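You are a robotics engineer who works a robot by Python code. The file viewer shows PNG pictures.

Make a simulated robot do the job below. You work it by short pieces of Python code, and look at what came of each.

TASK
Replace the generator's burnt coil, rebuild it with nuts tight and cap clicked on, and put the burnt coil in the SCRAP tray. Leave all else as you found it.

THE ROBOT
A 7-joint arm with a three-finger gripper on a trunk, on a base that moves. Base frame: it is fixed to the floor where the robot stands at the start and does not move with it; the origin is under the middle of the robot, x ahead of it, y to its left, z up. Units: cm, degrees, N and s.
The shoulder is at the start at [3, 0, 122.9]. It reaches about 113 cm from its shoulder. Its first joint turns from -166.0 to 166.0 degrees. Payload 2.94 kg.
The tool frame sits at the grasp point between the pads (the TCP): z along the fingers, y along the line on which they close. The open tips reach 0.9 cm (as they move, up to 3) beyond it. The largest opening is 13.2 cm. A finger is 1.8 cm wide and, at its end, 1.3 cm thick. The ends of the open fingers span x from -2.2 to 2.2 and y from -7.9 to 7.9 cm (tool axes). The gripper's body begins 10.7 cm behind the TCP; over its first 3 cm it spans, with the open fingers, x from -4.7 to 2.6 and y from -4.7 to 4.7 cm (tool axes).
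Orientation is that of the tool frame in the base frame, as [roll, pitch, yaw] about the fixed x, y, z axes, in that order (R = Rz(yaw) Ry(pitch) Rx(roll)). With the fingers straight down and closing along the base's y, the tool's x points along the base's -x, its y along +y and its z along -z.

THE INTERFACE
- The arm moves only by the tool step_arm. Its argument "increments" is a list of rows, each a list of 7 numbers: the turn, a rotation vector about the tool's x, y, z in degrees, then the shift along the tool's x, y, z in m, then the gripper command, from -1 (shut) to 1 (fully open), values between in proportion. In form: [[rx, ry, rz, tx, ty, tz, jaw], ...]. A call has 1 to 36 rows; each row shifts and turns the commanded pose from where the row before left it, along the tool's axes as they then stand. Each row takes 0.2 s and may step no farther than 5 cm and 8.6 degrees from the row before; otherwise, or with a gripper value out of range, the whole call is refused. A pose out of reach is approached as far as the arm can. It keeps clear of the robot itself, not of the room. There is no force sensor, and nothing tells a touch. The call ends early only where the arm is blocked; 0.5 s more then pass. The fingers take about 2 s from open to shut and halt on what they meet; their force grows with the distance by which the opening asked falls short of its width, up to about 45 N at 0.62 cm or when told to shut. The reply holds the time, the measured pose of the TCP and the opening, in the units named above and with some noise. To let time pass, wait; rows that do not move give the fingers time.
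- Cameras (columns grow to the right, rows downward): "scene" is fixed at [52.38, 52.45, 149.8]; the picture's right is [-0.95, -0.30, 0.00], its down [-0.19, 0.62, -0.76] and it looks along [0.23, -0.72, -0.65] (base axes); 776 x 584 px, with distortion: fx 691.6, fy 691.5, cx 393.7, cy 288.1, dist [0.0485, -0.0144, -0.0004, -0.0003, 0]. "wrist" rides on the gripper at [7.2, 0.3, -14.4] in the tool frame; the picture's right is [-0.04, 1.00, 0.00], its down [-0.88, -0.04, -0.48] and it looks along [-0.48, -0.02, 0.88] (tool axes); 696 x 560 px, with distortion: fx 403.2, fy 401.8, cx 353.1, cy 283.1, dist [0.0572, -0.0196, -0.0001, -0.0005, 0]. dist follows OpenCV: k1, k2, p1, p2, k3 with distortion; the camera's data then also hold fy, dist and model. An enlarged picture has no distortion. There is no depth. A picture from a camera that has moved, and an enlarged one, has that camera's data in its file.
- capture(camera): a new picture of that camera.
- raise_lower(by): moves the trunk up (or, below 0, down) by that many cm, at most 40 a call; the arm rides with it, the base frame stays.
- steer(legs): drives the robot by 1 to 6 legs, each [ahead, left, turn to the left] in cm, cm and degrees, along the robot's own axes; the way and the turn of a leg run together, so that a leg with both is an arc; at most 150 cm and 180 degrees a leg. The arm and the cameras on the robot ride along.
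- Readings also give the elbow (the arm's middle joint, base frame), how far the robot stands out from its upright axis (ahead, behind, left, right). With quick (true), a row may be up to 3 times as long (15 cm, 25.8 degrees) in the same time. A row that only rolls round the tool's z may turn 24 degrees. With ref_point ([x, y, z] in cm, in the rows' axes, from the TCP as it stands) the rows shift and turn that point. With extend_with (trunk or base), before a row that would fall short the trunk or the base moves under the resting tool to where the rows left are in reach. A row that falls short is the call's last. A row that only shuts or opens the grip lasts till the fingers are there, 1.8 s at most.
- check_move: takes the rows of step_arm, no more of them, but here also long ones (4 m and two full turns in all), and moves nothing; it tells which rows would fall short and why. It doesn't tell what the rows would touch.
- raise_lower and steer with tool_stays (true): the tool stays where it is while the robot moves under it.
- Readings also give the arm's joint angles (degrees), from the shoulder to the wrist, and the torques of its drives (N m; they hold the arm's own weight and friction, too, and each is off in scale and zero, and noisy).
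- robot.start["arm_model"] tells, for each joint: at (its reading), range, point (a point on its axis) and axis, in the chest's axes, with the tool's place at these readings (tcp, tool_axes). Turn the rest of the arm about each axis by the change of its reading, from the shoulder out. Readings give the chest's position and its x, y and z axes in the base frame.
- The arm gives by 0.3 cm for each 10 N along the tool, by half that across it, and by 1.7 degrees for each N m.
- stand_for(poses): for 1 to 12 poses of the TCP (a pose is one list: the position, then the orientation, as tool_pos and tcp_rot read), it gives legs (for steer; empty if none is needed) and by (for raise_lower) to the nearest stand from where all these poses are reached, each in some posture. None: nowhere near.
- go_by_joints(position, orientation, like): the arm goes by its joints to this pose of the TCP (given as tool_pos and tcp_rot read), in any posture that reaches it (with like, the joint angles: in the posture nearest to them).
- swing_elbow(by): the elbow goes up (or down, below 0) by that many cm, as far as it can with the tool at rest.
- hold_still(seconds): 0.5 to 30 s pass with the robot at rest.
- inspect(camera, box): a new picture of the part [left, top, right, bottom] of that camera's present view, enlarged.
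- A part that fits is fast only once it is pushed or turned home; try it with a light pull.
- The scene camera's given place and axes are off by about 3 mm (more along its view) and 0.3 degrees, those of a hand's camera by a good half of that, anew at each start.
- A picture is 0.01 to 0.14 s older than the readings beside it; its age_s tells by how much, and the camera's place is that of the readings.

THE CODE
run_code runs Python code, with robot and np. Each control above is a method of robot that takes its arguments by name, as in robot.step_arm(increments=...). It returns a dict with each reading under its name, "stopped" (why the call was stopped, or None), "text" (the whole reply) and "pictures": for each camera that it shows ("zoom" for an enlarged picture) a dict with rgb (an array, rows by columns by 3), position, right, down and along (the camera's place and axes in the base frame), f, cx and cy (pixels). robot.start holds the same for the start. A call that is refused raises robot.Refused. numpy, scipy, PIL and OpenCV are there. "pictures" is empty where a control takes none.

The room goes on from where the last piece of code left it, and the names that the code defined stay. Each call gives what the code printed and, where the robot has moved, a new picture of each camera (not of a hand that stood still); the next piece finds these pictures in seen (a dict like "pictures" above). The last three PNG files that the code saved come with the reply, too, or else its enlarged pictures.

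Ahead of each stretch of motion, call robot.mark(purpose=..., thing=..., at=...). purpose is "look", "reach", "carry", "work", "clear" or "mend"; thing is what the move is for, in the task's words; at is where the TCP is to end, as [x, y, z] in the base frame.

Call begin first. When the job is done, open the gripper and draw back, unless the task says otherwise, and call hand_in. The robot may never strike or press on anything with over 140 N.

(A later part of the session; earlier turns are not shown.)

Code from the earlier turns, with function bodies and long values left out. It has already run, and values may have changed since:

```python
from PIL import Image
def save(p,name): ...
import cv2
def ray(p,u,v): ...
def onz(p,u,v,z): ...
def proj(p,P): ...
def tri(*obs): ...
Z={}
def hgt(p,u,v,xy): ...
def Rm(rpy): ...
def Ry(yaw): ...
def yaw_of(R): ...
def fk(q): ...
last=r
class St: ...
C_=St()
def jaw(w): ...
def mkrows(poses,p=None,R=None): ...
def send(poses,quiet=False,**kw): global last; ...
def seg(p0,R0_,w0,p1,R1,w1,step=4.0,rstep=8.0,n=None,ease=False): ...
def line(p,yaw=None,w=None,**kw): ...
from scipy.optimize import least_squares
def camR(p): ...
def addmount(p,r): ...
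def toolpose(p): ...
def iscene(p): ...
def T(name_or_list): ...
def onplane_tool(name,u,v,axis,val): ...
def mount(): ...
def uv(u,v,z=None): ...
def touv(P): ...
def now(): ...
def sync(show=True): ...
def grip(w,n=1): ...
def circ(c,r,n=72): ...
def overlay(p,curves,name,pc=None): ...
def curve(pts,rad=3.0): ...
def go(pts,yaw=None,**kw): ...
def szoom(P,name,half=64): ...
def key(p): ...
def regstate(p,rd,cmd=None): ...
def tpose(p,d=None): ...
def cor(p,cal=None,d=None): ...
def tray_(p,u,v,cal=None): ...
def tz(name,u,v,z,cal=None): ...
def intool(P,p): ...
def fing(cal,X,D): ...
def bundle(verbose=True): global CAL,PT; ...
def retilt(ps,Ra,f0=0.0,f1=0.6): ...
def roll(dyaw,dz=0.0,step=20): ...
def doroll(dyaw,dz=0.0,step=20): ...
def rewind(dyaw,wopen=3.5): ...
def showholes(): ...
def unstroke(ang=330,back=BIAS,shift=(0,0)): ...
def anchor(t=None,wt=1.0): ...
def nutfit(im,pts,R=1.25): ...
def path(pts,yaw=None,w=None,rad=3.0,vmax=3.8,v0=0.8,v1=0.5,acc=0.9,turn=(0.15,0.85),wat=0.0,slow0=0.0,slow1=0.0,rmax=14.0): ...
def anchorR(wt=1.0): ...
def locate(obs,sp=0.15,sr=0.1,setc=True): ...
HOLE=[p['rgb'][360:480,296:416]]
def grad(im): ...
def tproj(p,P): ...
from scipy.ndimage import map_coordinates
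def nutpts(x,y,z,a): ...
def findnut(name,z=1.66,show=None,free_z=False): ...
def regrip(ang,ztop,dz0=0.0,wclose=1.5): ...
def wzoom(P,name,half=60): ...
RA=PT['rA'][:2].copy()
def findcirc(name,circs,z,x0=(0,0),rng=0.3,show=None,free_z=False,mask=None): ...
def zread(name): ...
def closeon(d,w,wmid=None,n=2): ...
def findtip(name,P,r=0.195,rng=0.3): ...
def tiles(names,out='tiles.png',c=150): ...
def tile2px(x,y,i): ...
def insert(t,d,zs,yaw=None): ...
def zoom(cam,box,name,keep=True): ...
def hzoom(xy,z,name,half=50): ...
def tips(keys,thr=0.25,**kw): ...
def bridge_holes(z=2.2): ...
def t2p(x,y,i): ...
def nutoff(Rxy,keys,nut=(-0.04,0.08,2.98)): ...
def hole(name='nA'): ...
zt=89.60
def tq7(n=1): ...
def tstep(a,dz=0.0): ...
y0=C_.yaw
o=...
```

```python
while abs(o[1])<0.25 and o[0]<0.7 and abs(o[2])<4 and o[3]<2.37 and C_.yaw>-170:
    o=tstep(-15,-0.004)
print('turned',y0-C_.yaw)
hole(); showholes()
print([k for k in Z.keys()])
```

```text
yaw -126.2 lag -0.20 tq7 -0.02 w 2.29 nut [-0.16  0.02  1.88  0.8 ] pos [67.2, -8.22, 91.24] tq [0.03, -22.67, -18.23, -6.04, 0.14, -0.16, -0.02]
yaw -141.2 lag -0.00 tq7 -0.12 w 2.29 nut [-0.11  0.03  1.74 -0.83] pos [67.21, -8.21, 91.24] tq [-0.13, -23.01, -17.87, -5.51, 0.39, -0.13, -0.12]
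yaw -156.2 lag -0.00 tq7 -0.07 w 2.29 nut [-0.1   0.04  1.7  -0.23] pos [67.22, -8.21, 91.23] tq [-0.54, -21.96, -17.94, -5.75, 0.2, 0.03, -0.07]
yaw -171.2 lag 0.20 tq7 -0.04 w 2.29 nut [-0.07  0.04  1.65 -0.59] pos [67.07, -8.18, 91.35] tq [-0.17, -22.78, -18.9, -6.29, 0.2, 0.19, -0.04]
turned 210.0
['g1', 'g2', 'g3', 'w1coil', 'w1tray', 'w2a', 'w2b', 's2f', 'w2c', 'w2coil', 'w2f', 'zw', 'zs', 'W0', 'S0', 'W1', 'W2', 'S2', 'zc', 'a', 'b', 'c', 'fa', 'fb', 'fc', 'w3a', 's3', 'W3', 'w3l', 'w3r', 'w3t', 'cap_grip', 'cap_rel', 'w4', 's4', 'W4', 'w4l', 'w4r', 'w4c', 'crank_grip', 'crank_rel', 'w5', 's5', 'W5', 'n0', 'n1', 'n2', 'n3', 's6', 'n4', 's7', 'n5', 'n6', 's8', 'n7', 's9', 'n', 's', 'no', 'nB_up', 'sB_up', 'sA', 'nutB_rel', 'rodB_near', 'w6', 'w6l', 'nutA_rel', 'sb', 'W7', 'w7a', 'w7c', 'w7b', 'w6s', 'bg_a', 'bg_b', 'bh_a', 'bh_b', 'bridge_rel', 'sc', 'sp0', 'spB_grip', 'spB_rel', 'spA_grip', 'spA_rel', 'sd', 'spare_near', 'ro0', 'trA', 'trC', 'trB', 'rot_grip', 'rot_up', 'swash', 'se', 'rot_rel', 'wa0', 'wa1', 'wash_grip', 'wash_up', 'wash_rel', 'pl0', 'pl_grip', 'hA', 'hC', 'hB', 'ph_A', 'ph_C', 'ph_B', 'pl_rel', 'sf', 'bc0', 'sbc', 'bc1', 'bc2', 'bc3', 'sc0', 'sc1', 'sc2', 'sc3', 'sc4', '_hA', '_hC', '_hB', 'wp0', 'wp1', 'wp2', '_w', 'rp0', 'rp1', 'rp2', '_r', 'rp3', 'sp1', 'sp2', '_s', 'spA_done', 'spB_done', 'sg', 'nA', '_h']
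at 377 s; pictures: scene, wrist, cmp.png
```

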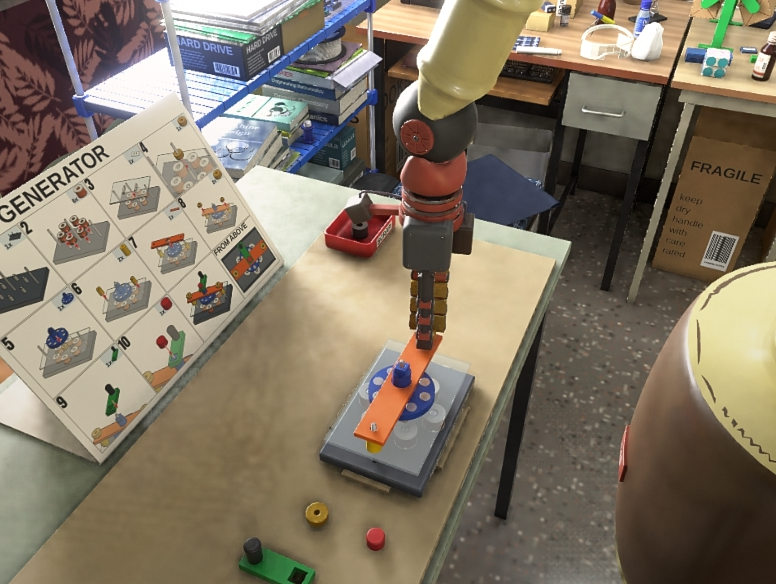

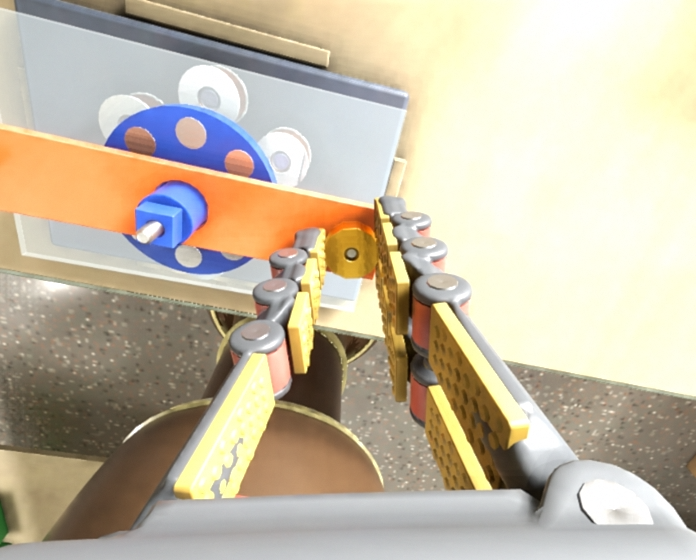

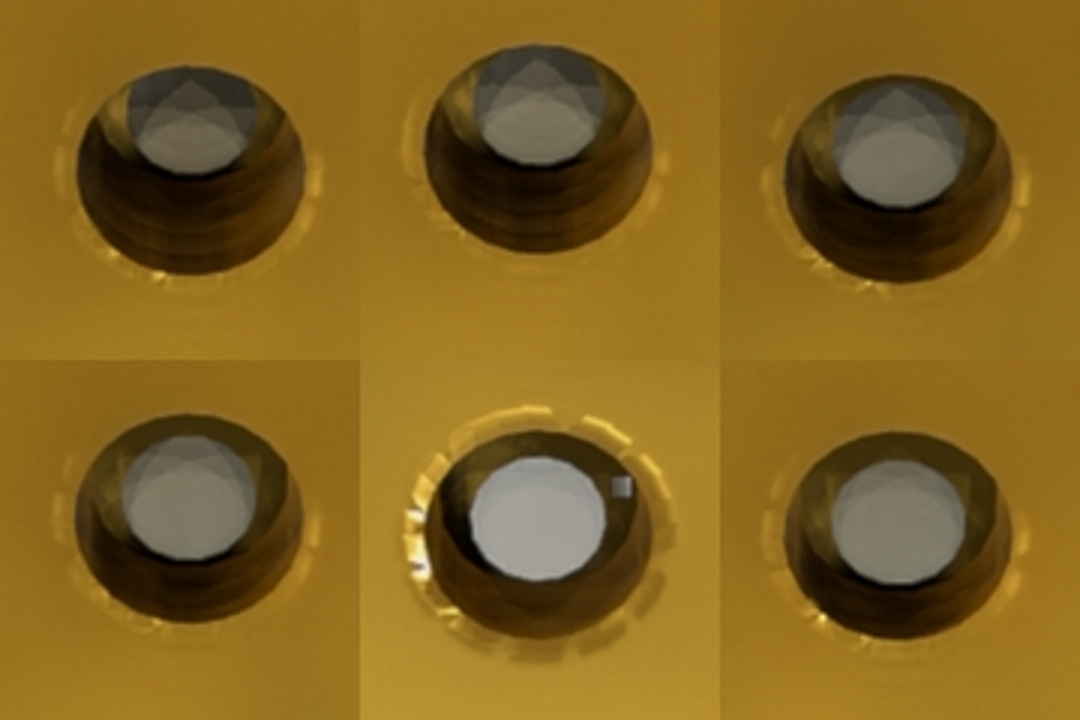

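```python
ims=[]
for k in ['n0','n1','n2','n3','w6','_h']:
    p=Z[k]; print(k,p['rgb'].shape,p['f'],yaw_of(toolpose(p)[1]),toolpose(p)[0])
    ims.append(np.array(Image.fromarray(p['rgb']).resize((464,375))))
Image.fromarray(np.vstack([np.hstack(ims[:3]),np.hstack(ims[3:])])).save('cmp2.png')
szoom(np.r_[RA,88.6],'sA',22);
```

```text
n0 (562, 696, 3) 2005.9 -141.15934193618065 [68.64  7.25 91.16]
n1 (562, 696, 3) 2005.9 -171.3270312383933 [67.05 -8.11 91.14]
n2 (562, 696, 3) 2005.9 -21.333772992297558 [68.66  7.06 90.94]
n3 (562, 696, 3) 2005.9 178.86660440168066 [68.86  7.33 91.04]
w6 (562, 696, 3) 2007.7 -170.79787221824589 [67.43 -8.1  93.23]
_h (562, 696, 3) 2005.9 -171.06628819308654 [67.07 -8.17 91.19]
at 377 s; pictures: cmp2.png, sA.png
```

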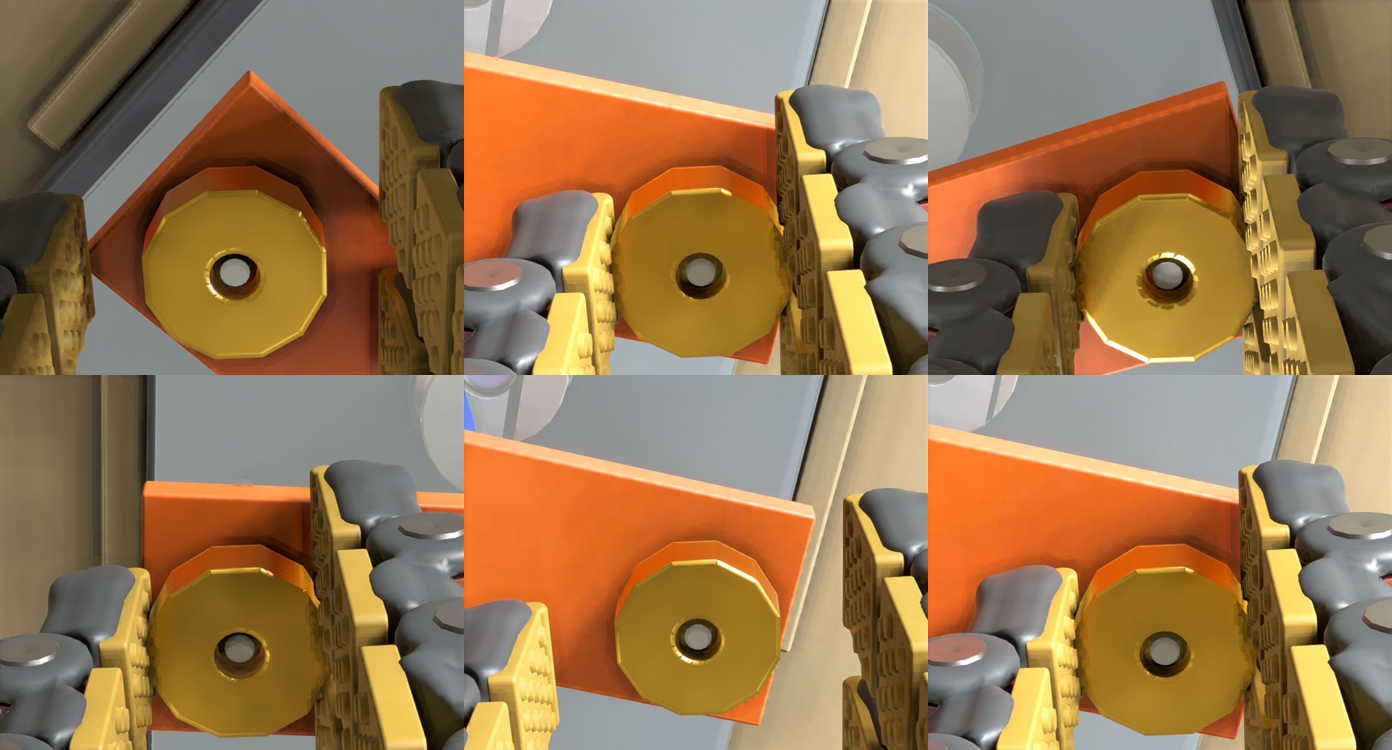

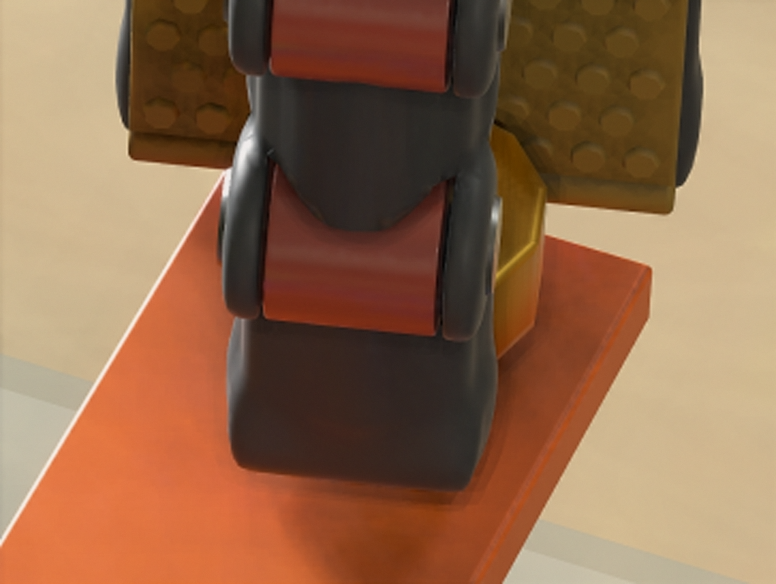

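```python
def holefit(rgb,show=None):
    """returns centre of the hole's rim and of the rod tip, in px"""
    a=rgb.astype(float)
    sub=a[350:490,286:426]
    S=4; big=cv2.resize(sub,None,fx=S,fy=S,interpolation=cv2.INTER_CUBIC)
    sat=big[...,2]/(big[...,0]+5)
    m=(sat>0.65)&(big[...,2]>35)
    from scipy import ndimage as ni
    m=ni.binary_opening(m,iterations=3); lb,n=ni.label(m); k=np.argmax(ni.sum(m,lb,range(1,n+1)))+1; m=ni.binary_fill_holes(lb==k)
    ys,xs=np.nonzero(m); tip=(xs.mean()/S,ys.mean()/S,np.sqrt(m.sum()/np.pi)/S)
    return tip,big
outs=[]
for k in ['n1','_h']:
    tip,big=holefit(Z[k]['rgb']); cx=int(tip[0]*4)
    col=big[:,cx-12:cx+13].mean(1)
    g=np.linalg.norm(np.gradient(col,axis=0),axis=1)
    from scipy.signal import find_peaks
    pk,_=find_peaks(g,height=1.0,distance=12)
    print(k,np.round(tip,2),[(p/4,round(g[p],1)) for p in pk], findnut(k,free_z=True))
    outs.append(np.clip(big,0,255).astype(np.uint8))
Image.fromarray(np.hstack(outs)).save('cmp2.png')
```

```text
n1 [69.15 58.49 21.2 ] [(np.float64(28.5), np.float64(17.7)), (np.float64(34.25), np.float64(1.2)), (np.float64(37.5), np.float64(13.5)), (np.float64(44.25), np.float64(3.6)), (np.float64(47.5), np.float64(2.5)), (np.float64(74.75), np.float64(1.1)), (np.float64(78.5), np.float64(27.0)), (np.float64(84.25), np.float64(1.7)), (np.float64(88.25), np.float64(1.6)), (np.float64(95.25), np.float64(2.2)), (np.float64(98.5), np.float64(21.7)), (np.float64(102.25), np.float64(1.1)), (np.float64(105.75), np.float64(1.6))] (array([-0.01,  0.05,  1.62,  1.09]), np.float64(0.4838540554046631))
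_h [69.39 64.4  21.24] [(np.float64(34.0), np.float64(18.2)), (np.float64(39.5), np.float64(1.2)), (np.float64(43.5), np.float64(14.3)), (np.float64(49.25), np.float64(3.5)), (np.float64(53.0), np.float64(2.4)), (np.float64(81.0), np.float64(1.1)), (np.float64(84.25), np.float64(32.6)), (np.float64(89.0), np.float64(2.0)), (np.float64(94.75), np.float64(1.3)), (np.float64(98.25), np.float64(1.7)), (np.float64(103.25), np.float64(23.6)), (np.float64(107.0), np.float64(2.9)), (np.float64(110.5), np.float64(1.9)), (np.float64(117.75), np.float64(1.1))] (array([-0.08,  0.04,  1.66, -0.55]), np.float64(0.48343443870544434))
at 377 s; pictures: cmp2.png
```

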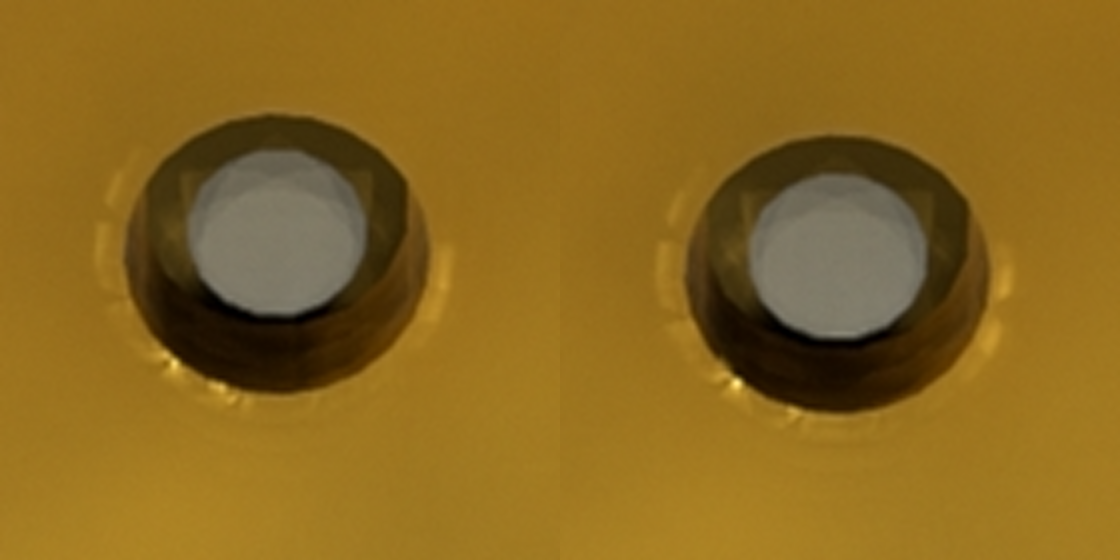

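```python
def ellfit(img,c,a,b,dr,sign,ch):
    pts=[]
    for th in np.radians(np.arange(0,360,6)):
        rr=np.arange(-dr,dr+.01,0.1); 
        e=np.array([a*np.cos(th),b*np.sin(th)]); n=e/np.linalg.norm(e)
        P=c+e+rr[:,None]*n
        v=map_coordinates(ch,[P[:,1],P[:,0]],order=3); g=np.gradient(v)*sign
        i=np.argmax(g)
        if 2<i<len(rr)-3: pts.append(P[i])
    pts=np.array(pts)
    f=lambda x:(np.hypot((pts[:,0]-x[0])/x[2],(pts[:,1]-x[1])/x[3])-1)*x[2]
    s=least_squares(f,[c[0],c[1],a,b],loss='soft_l1',f_scale=0.3); return s.x
def depth(crop):
    a=crop.astype(float); from scipy import ndimage as ni
    sat=a[...,2]/(a[...,0]+5); m=(sat>0.65)&(a[...,2]>35); m=ni.binary_opening(m); lb,n=ni.label(m); k=np.argmax(ni.sum(m,lb,range(1,n+1)))+1; m=ni.binary_fill_holes(lb==k)
    ys,xs=np.nonzero(m); c=np.array([xs.mean(),ys.max()-20.3])
    tip=ellfit(a,c,22,20.5,3,-1,ni.gaussian_filter(a[...,2],0.6))
    best=None
    R_=ni.gaussian_filter(a[...,0],0.6)
    def sc(cc):
        th=np.radians(np.arange(0,360,6)); e=np.c_[np.cos(th),np.sin(th)]
        P1=cc+e*[39.3,36.3]; P0=cc+e*[36.3,33.3]
        return np.minimum(map_coordinates(R_,P1.T[::-1],order=1)-map_coordinates(R_,P0.T[::-1],order=1),40).mean()
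    cc=max(((sc(np.array([tip[0]+dx,tip[1]+dy])),dx,dy) for dx in range(-4,5) for dy in range(-2,26)))
    hl=ellfit(a,tip[:2]+cc[1:],37.8,34.8,2.5,1,R_)
    return tip.round(2),hl.round(2),(hl[:2]-tip[:2]).round(2)
for i,h in enumerate(HOLE[-4:]): print([990,1320,1470,1530][i],*depth(h))
print('orig A',*depth(Z['n1']['rgb'][360:480,296:416]))
print('orig B',*depth(Z['n0']['rgb'][360:480,296:416]))
print('B 120 out',*depth(Z['n2']['rgb'][360:480,296:416]))
print('A 330 out',*depth(HOLE[0]))
def tqavg(n=25):
    T_=[robot.capture(camera='wrist')['joint torques'] for _ in range(n)]
    T_=np.array(T_); return T_.mean(0).round(3),(T_.std(0)/np.sqrt(n)).round(3)
rr=robot.capture(camera='wrist'); print(rr.keys())
```

```text
990 [59.1  47.87 22.17 20.56] [59.07 59.24 38.11 34.77] [-0.03 11.37]
1320 [62.55 45.41 22.29 20.61] [62.55 52.46 38.11 34.83] [-0.    7.05]
1470 [58.89 52.46 22.48 20.55] [58.87 57.81 37.94 34.69] [-0.02  5.35]
1530 [58.94 53.62 22.32 20.62] [58.96 58.11 38.02 34.64] [0.02 4.49]
orig A [58.74 47.66 22.31 20.66] [58.81 53.1  38.06 34.84] [0.08 5.44]
orig B [55.99 47.96 22.58 20.76] [56.06 54.49 38.06 34.77] [0.06 6.53]
B 120 out [63.09 52.46 22.43 20.67] [62.91 60.58 38.32 34.72] [-0.18  8.12]
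A 330 out [58.74 47.66 22.31 20.66] [58.81 53.1  38.06 34.84] [0.08 5.44]
dict_keys(['stopped', 'text', 'taken', 'pictures'])
at 377 s; pictures: none, as the robot has not moved
```

```python
zt=89.55
robot.mark(purpose='work',thing='right nut',at=[67.2,-8.2,zt+1.68])
regrip(210,zt)
assert 2.15<last['gripper_width']<2.45
y0=C_.yaw
def tstep(a,dz=0.0):
    y=C_.yaw+a; r=send(roll(a,dz,23.6),quiet=True); C_.yaw=y
    lag=(yaw_of(Rm(r['tcp_rot']))-y+180)%360-180
    p=zoom('wrist',[280,170,420,283],'_h'); v,s=findnut('_h',free_z=True)
    try: dp=depth(p['rgb'][360:480,296:416])[2]
    except Exception as e: dp=None
    print('yaw %.1f lag %.2f tq7 %.2f w %.2f nut'%(y,lag,r['joint torques'][6],r['gripper_width']),v,'depth',dp,'pos',r['tool_pos'],'tq',r['joint torques'])
    return lag,r['joint torques'][6],v[3],r['gripper_width']
o=tstep(-15)
while abs(o[1])<0.25 and o[0]<0.7 and abs(o[2])<4 and o[3]<2.37 and y0-C_.yaw<119:
    o=tstep(-15,-0.004)
print('turned',y0-C_.yaw)
hole(); showholes()
szoom(np.r_[RA,88.6],'sA',22);
```

```text
regrip: nut in tool [-0.03 -0.04  1.71  0.86] zr 1.72 zf 1.70 score 0.49
yaw 23.8 lag -0.10 tq7 -0.04 w 2.31 nut [ 0.07  0.05  1.67 -1.22] depth [-6.3   4.39] pos [67.29, -8.32, 91.21] tq [-0.05, -23.09, -18.49, -6.07, 0.25, 0.15, -0.04]
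yaw 8.8 lag 0.00 tq7 -0.08 w 2.31 nut [ 0.08  0.05  1.66 -1.05] depth [-0.11  4.12] pos [67.26, -8.3, 91.18] tq [-0.51, -24.16, -18.5, -5.87, 0.3, 0.01, -0.08]
yaw -6.2 lag -0.20 tq7 0.05 w 2.31 nut [0.07 0.04 1.68 0.23] depth [-0.13  4.12] pos [67.25, -8.33, 91.17] tq [-1.42, -24.0, -18.52, -5.36, 0.48, 0.21, 0.05]
yaw -21.2 lag -0.10 tq7 -0.08 w 2.31 nut [ 0.08  0.05  1.65 -0.33] depth [0.02 3.89] pos [67.26, -8.35, 91.23] tq [-1.72, -23.72, -18.54, -5.83, 0.74, 0.22, -0.08]
yaw -36.2 lag -0.20 tq7 0.04 w 2.31 nut [ 0.1   0.06  1.6  -2.07] depth [0.05 3.35] pos [67.23, -8.37, 91.23] tq [-1.51, -23.61, -18.35, -5.65, 0.62, 0.29, 0.04]
yaw -51.2 lag -0.10 tq7 0.00 w 2.31 nut [ 0.07  0.04  1.69 -1.05] depth [0.08 3.13] pos [67.2, -8.46, 91.25] tq [-2.06, -23.31, -19.52, -7.04, 0.71, -0.17, 0.0]
yaw -66.2 lag -0.30 tq7 0.00 w 2.31 nut [ 0.06  0.04  1.71 -0.87] depth [0.08 2.91] pos [67.17, -8.46, 91.25] tq [-2.17, -24.3, -19.48, -6.83, 0.72, -0.48, 0.0]
yaw -81.2 lag -0.20 tq7 -0.06 w 2.31 nut [ 0.05  0.04  1.72 -1.01] depth [-0.11  2.79] pos [67.07, -8.26, 91.1] tq [-2.32, -23.92, -19.45, -7.14, 0.69, -0.36, -0.06]
turned 120.0
at 387 s; pictures: scene, wrist, no.png, cmp.png, sA.png
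```

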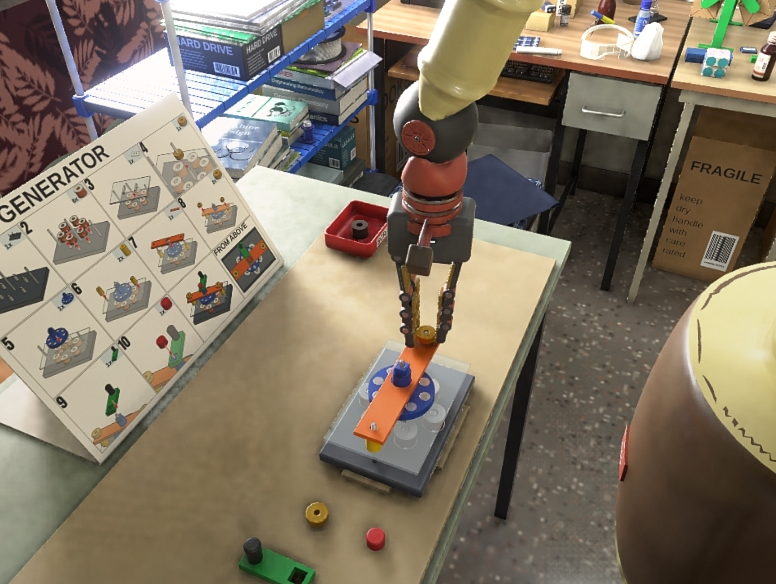

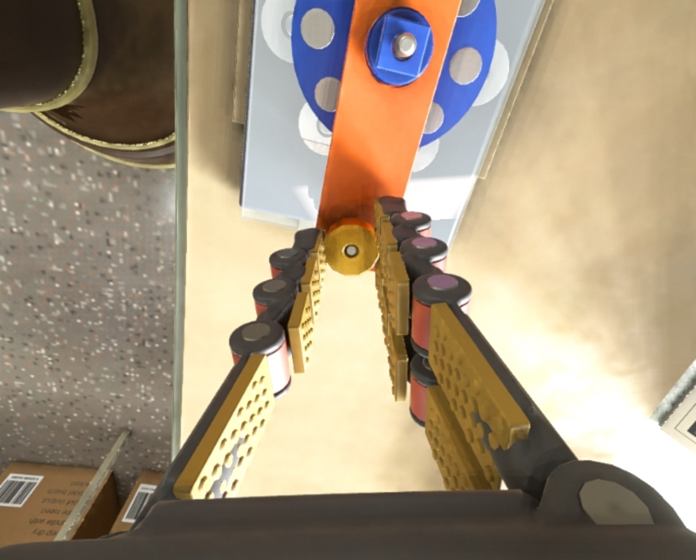

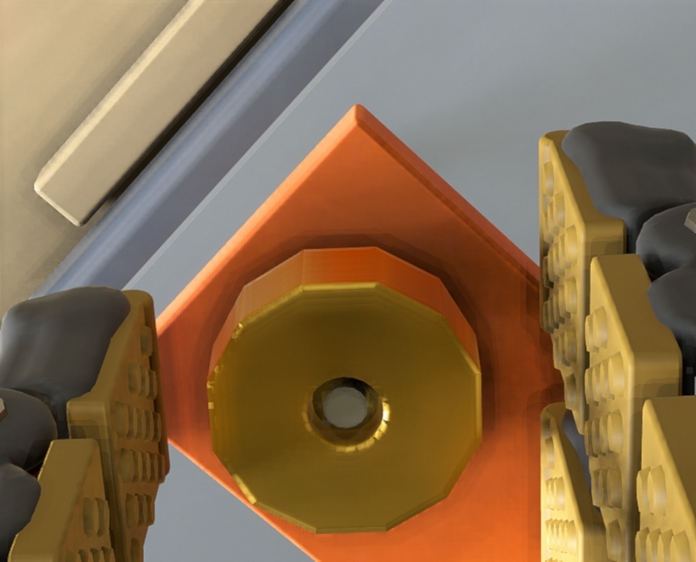

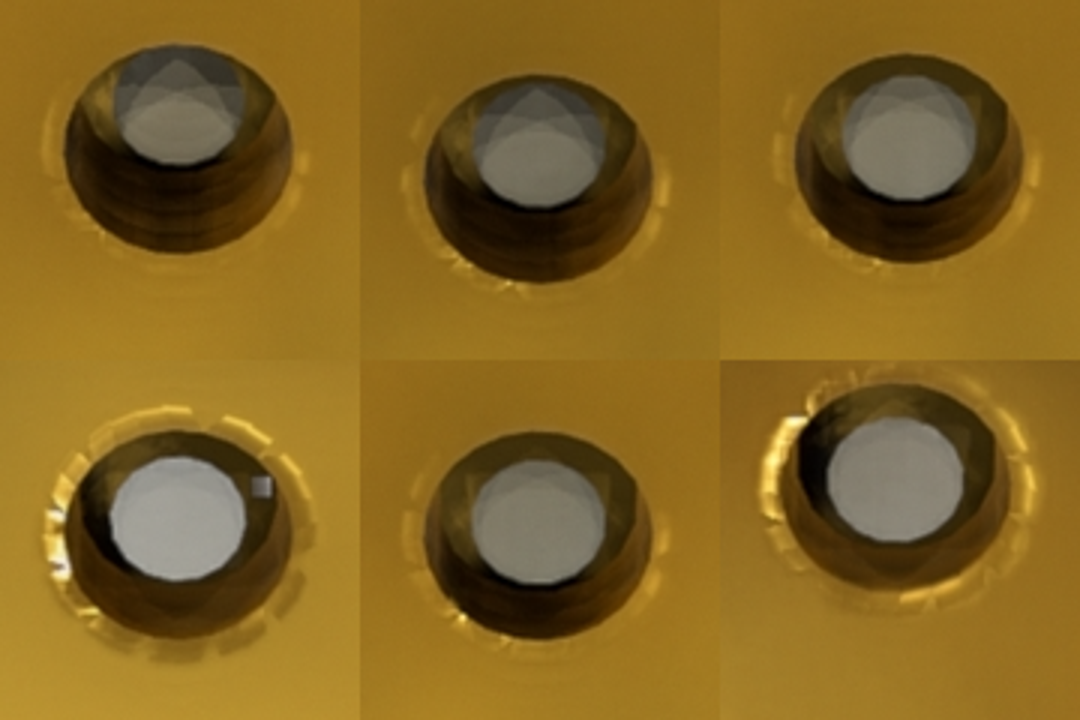

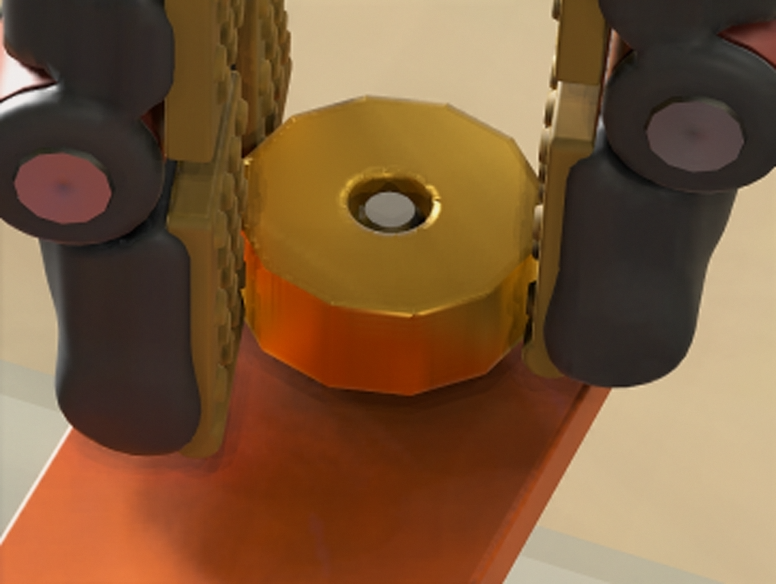

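```python
def warp_to(src,dst):
    """resample zoom src into the frame of zoom dst (same camera place)"""
    def K(p): return np.array([[p['f'],0,p['cx']],[0,p.get('fy',p['f']) or p['f'],p['cy']],[0,0,1.]])
    def RR(p): return np.array([p['right'],p['down'],p['along']])
    H=K(dst)@RR(dst)@RR(src).T@np.linalg.inv(K(src))
    return cv2.warpPerspective(src['rgb'],H,dst['rgb'].shape[1::-1],flags=cv2.INTER_CUBIC)
a=Z['sg']; pn=zoom('scene',[326,325,476,470],'_now')
b=warp_to(pn,a)
ov=np.dstack([a['rgb'].mean(2),b.mean(2),b.mean(2)]).astype(np.uint8)
Image.fromarray(np.hstack([a['rgb'],b])).save('cmp2.png')
Image.fromarray(ov).resize((1552,1168),Image.BICUBIC).save('ov.png')
```

```text
at 387 s; pictures: cmp2.png, ov.png
```

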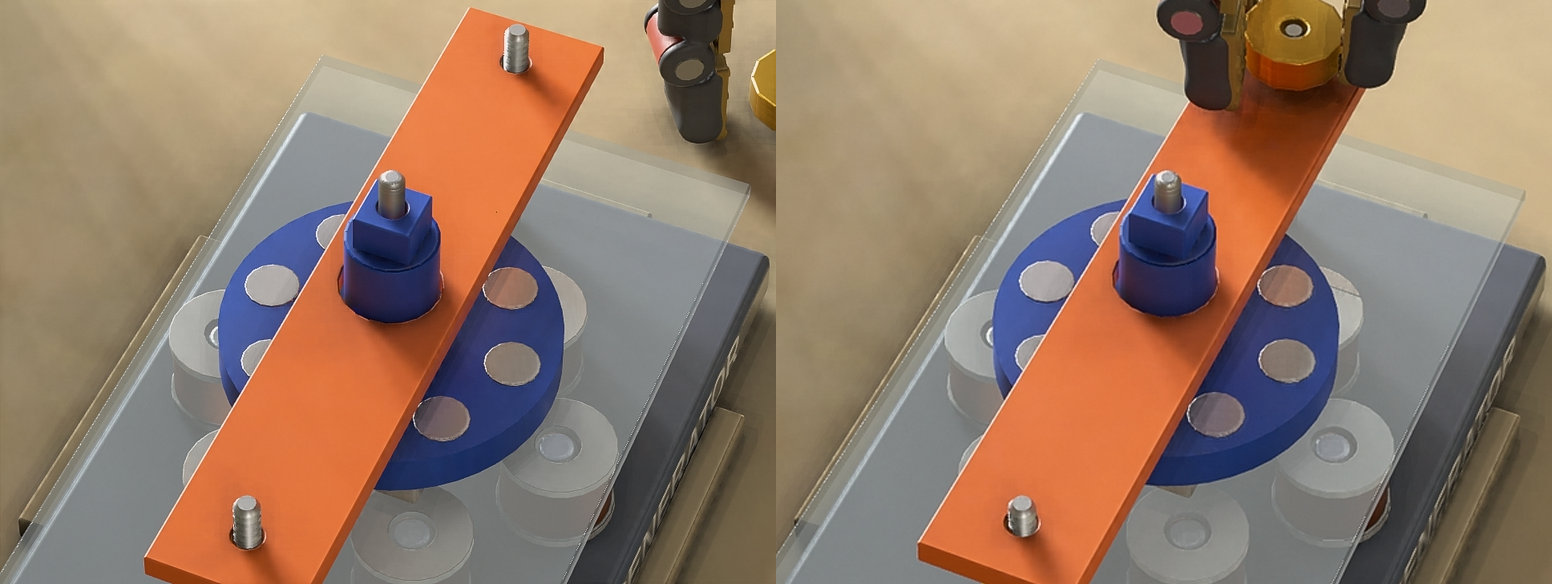

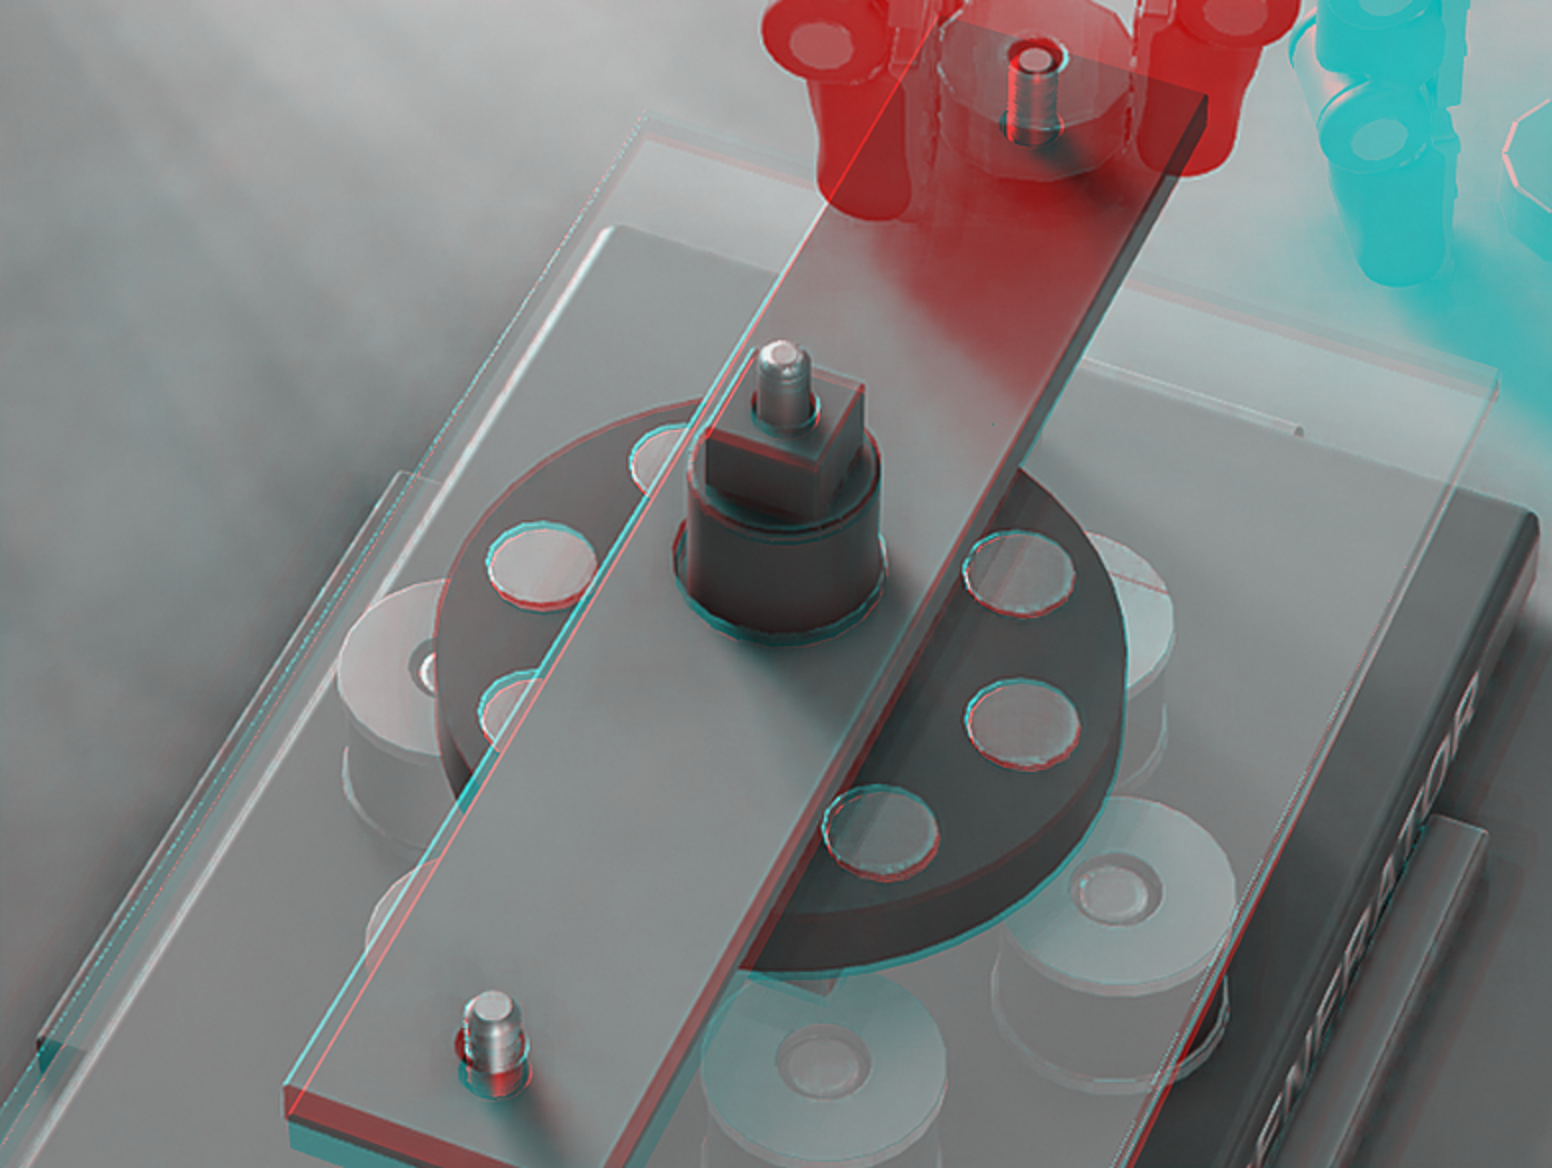

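```python
robot.mark(purpose='mend',thing='right nut',at=[67.2,-8.2,91.26])
o=tstep(180,0.05)
a=Z['sg']; pn=zoom('scene',[326,325,476,470],'_now')
b=warp_to(pn,a)
ov=np.dstack([a['rgb'].mean(2),b.mean(2),b.mean(2)]).astype(np.uint8)
Image.fromarray(ov).resize((1552,1168),Image.BICUBIC).save('ov.png')
```

```text
yaw 98.8 lag 0.10 tq7 -0.13 w 2.31 nut [ 0.06  0.04  1.7  -1.14] depth [-0.48  4.51] pos [67.09, -8.12, 91.33] tq [0.97, -24.01, -19.52, -7.23, -0.03, -0.39, -0.13]
at 389 s; pictures: scene, wrist, ov.png
```

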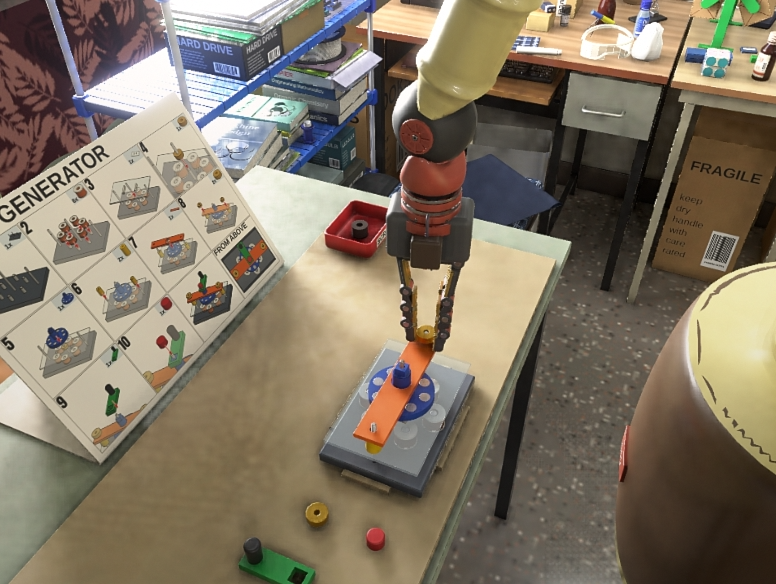

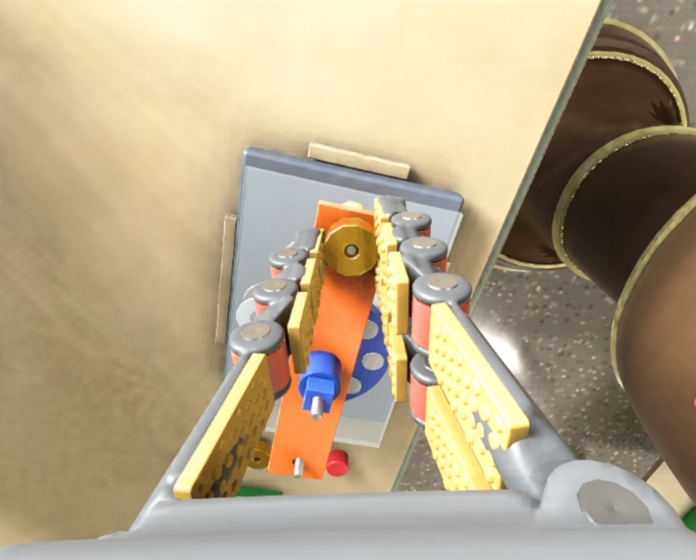

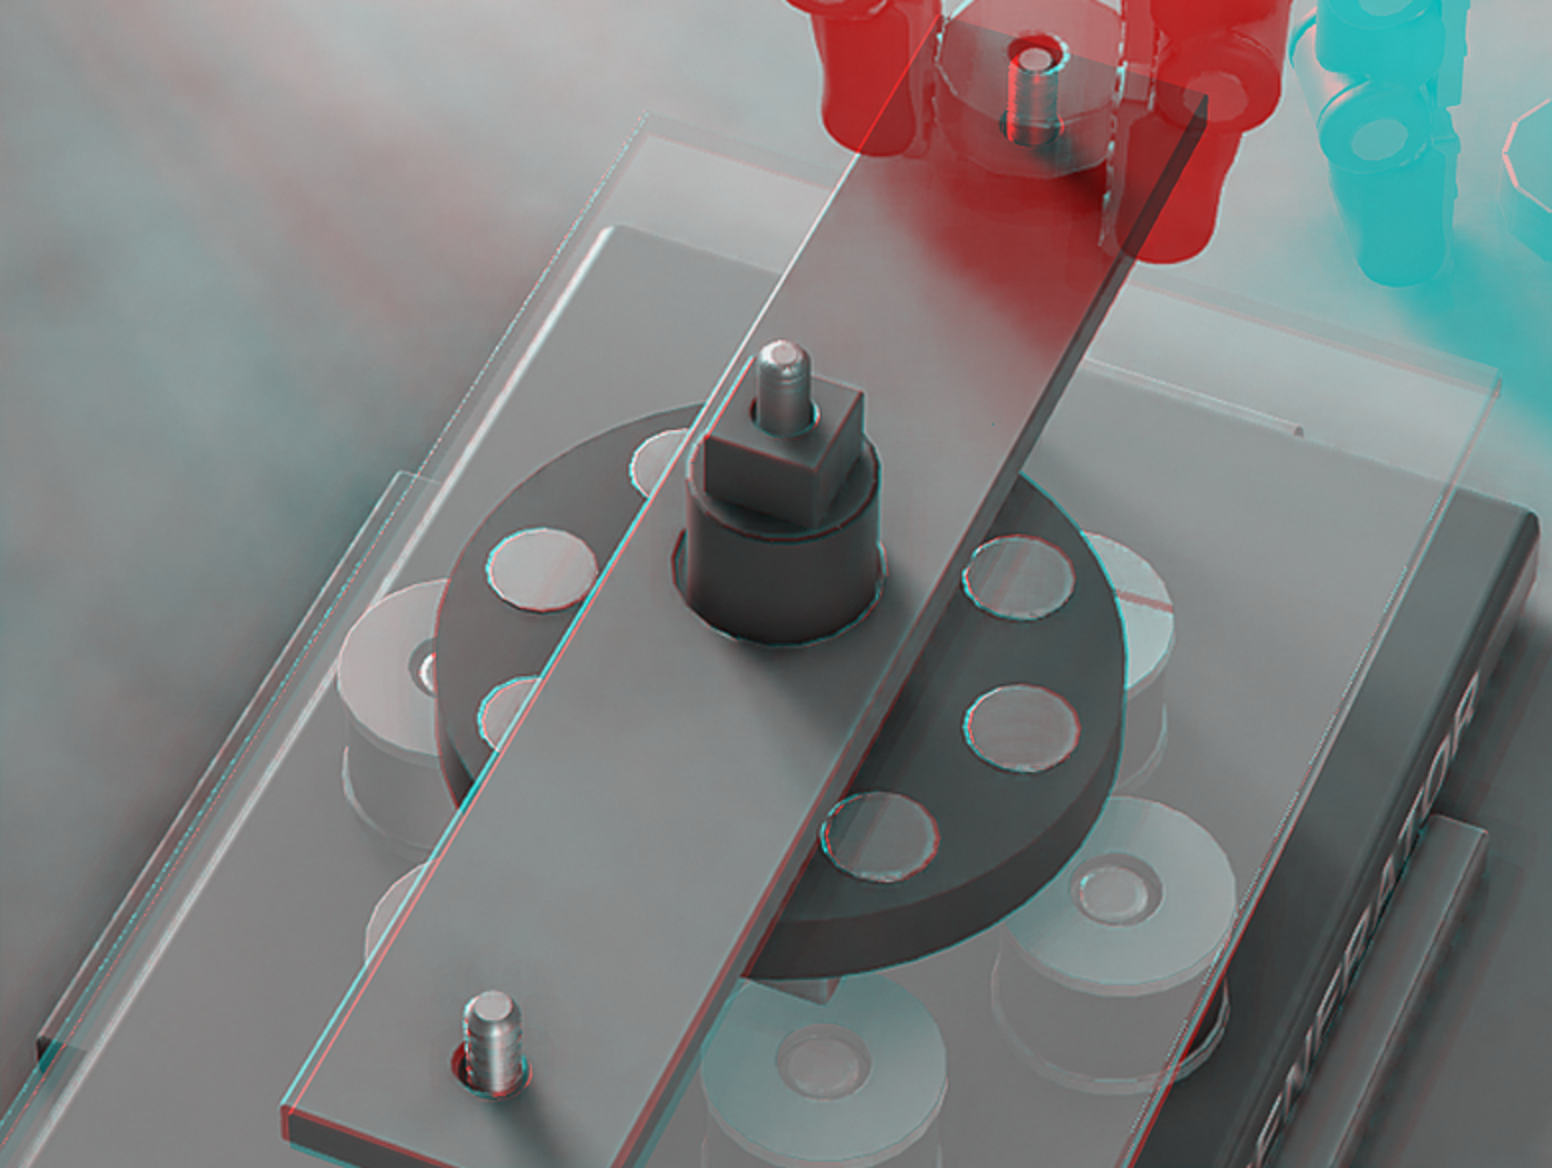

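```python
robot.mark(purpose='clear',thing='right nut',at=[67.2,-8.2,96.0])
r=grip(4.0,2)
anchor()
NB=np.array([72.72,15.0])
robot.mark(purpose='reach',thing='left nut',at=[72.72,15.0,84.05])
p0=C_.p.copy()
r=go([[p0[0],p0[1],97.0],[NB[0],NB[1],96.0],[NB[0],NB[1],84.05]],yaw=91.8,rad=4.0,turn=(0.2,0.7),slow1=1.0)
p=zoom('wrist',[280,170,420,283],'nB')
print(findnut('nB',free_z=True), findnut('nB',z=1.68,show='fn.png'))
```

```text
t 390.2 pos [67.11, -8.24, 91.28] err [-0.12 -0.16  0.03] rerr [-0.3  -0.05  0.2 ] yaw 99.0 w 4.02 
   q [10.8, 8.9, 44.4, 105.5, -0.7, 20.9, -109.3] tq [-0.31, -22.98, -18.08, -5.84, 0.23, 0.03, 0.0] trunk -29.3 
anchor [ 0.   -0.2  -0.04] -> [67.23 -8.28 91.21]
t 394.0 pos [72.7, 15.07, 84.16] err [-0.02  0.07  0.11] rerr [-0.09 -0.2   0.3 ] yaw 92.1 w 4.02 
   q [-17.6, 23.6, 43.8, 92.0, -0.5, 20.1, -74.1] tq [0.44, -28.2, -19.38, -5.75, 0.36, 0.11, -0.07] trunk -29.3 
(array([-0.14,  0.06,  1.69,  0.22]), np.float64(0.4972943961620331)) (array([-0.14,  0.06,  1.68,  0.23]), np.float64(0.4972626864910126))
at 394 s; pictures: scene, wrist, nB.png, fn.png
```

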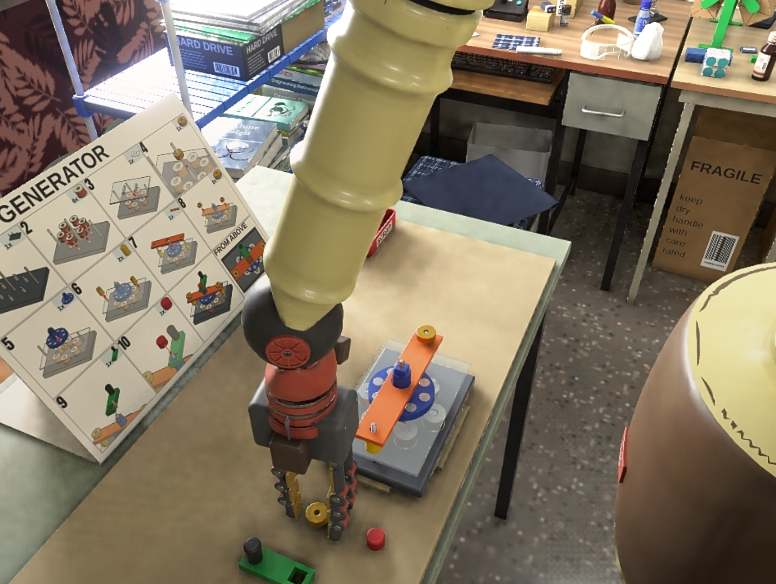

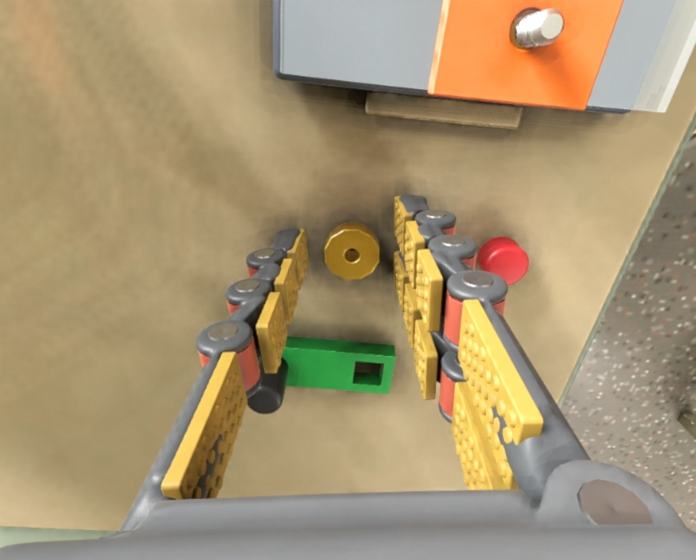

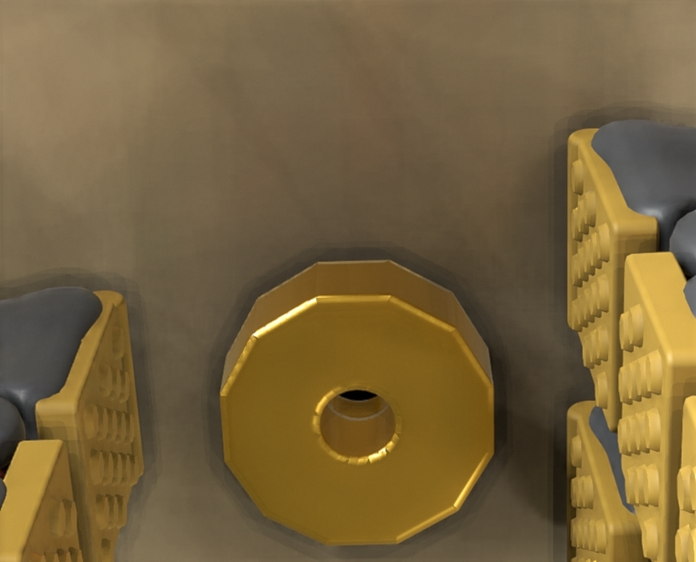

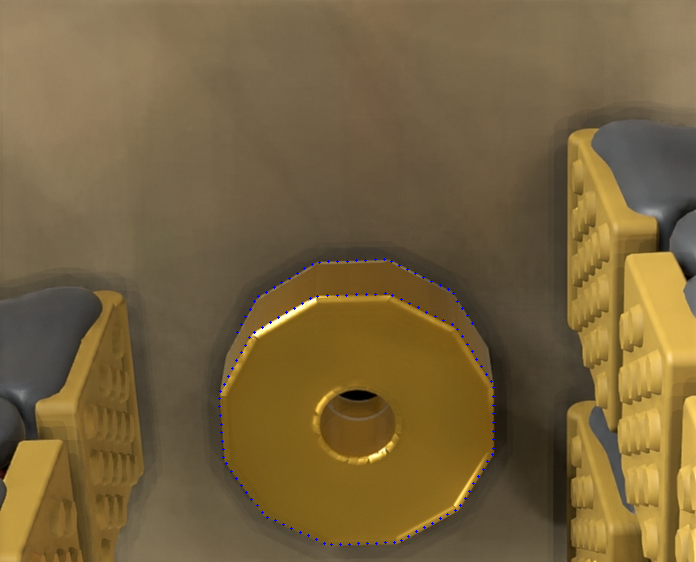

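```python
r=closeon([-0.14,0.02,0],1.5,3.2)
assert 2.1<r['gripper_width']<2.5
zoom('wrist',[280,170,420,283],'_h'); print(findnut('_h',free_z=True))
robot.mark(purpose='carry',thing='left nut',at=[68.8,7.24,91.6])
p0=C_.p.copy(); RB=PT['rB'][:2].copy()
tgt=RB-(Ry(178.8)@np.array([-0.02,0.06,0]))[:2]
r=go([[p0[0],p0[1],96.2],[tgt[0],tgt[1],96.4],[tgt[0],tgt[1],92.75]],yaw=178.8,rad=2.5,turn=(0.15,0.8),slow1=0.3)
zoom('wrist',[280,170,420,283],'_h'); nv=findnut('_h',z=1.68)[0]; print(nv,findnut('_h',free_z=True))
t2,R2,d=nutoff(RB,['rC','rA'],nut=(nv[0],nv[1],2.98))
szoom(np.r_[RB,89.5],'sB',30);
```

```text
t 395.7 pos [72.78, 15.19, 84.16] err [0.08 0.05 0.11] rerr [-0.4  -0.01 -0.1 ] yaw 91.7 w 2.31 
   q [-17.8, 23.7, 43.8, 92.0, -0.7, 20.3, -73.2] tq [-0.19, -29.16, -19.22, -5.74, 0.24, 0.05, -0.02] trunk -29.3 
(array([0.03, 0.08, 1.58, 0.13]), np.float64(0.4831911325454712))
t 399.7 pos [68.93, 7.44, 92.88] err [0.11 0.14 0.13] rerr [-0.21 -0.3  -0.1 ] yaw 178.7 w 2.31 
   q [-9.8, 8.9, 42.7, 104.6, -0.4, 23.4, -168.7] tq [0.23, -23.16, -18.88, -7.04, 0.3, 0.04, -0.08] trunk -29.3 
[-0.    0.07  1.68 -0.56] (array([0.04, 0.08, 1.57, 0.44]), np.float64(0.4682302176952362))
rC px 359.1 286.7 score 0.38 
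rA px 632.3 286.8 score 0.51 
located [68.84  7.44 92.68] uv [ 8.03 -0.03 92.68] yaw 178.67 tilt [ 0.25 -0.13] | vs readings [-0.   -0.07 -0.06] vs cmd [ 0.02  0.14 -0.07] res [ 0.2  0.  -0.2 -0. ] sd [0.04 0.04 0.07]
nut bottom [68.85  7.36 89.7 ] to rod [-0.05 -0.12]
at 400 s; pictures: scene, wrist, tips.png, sB.png
```

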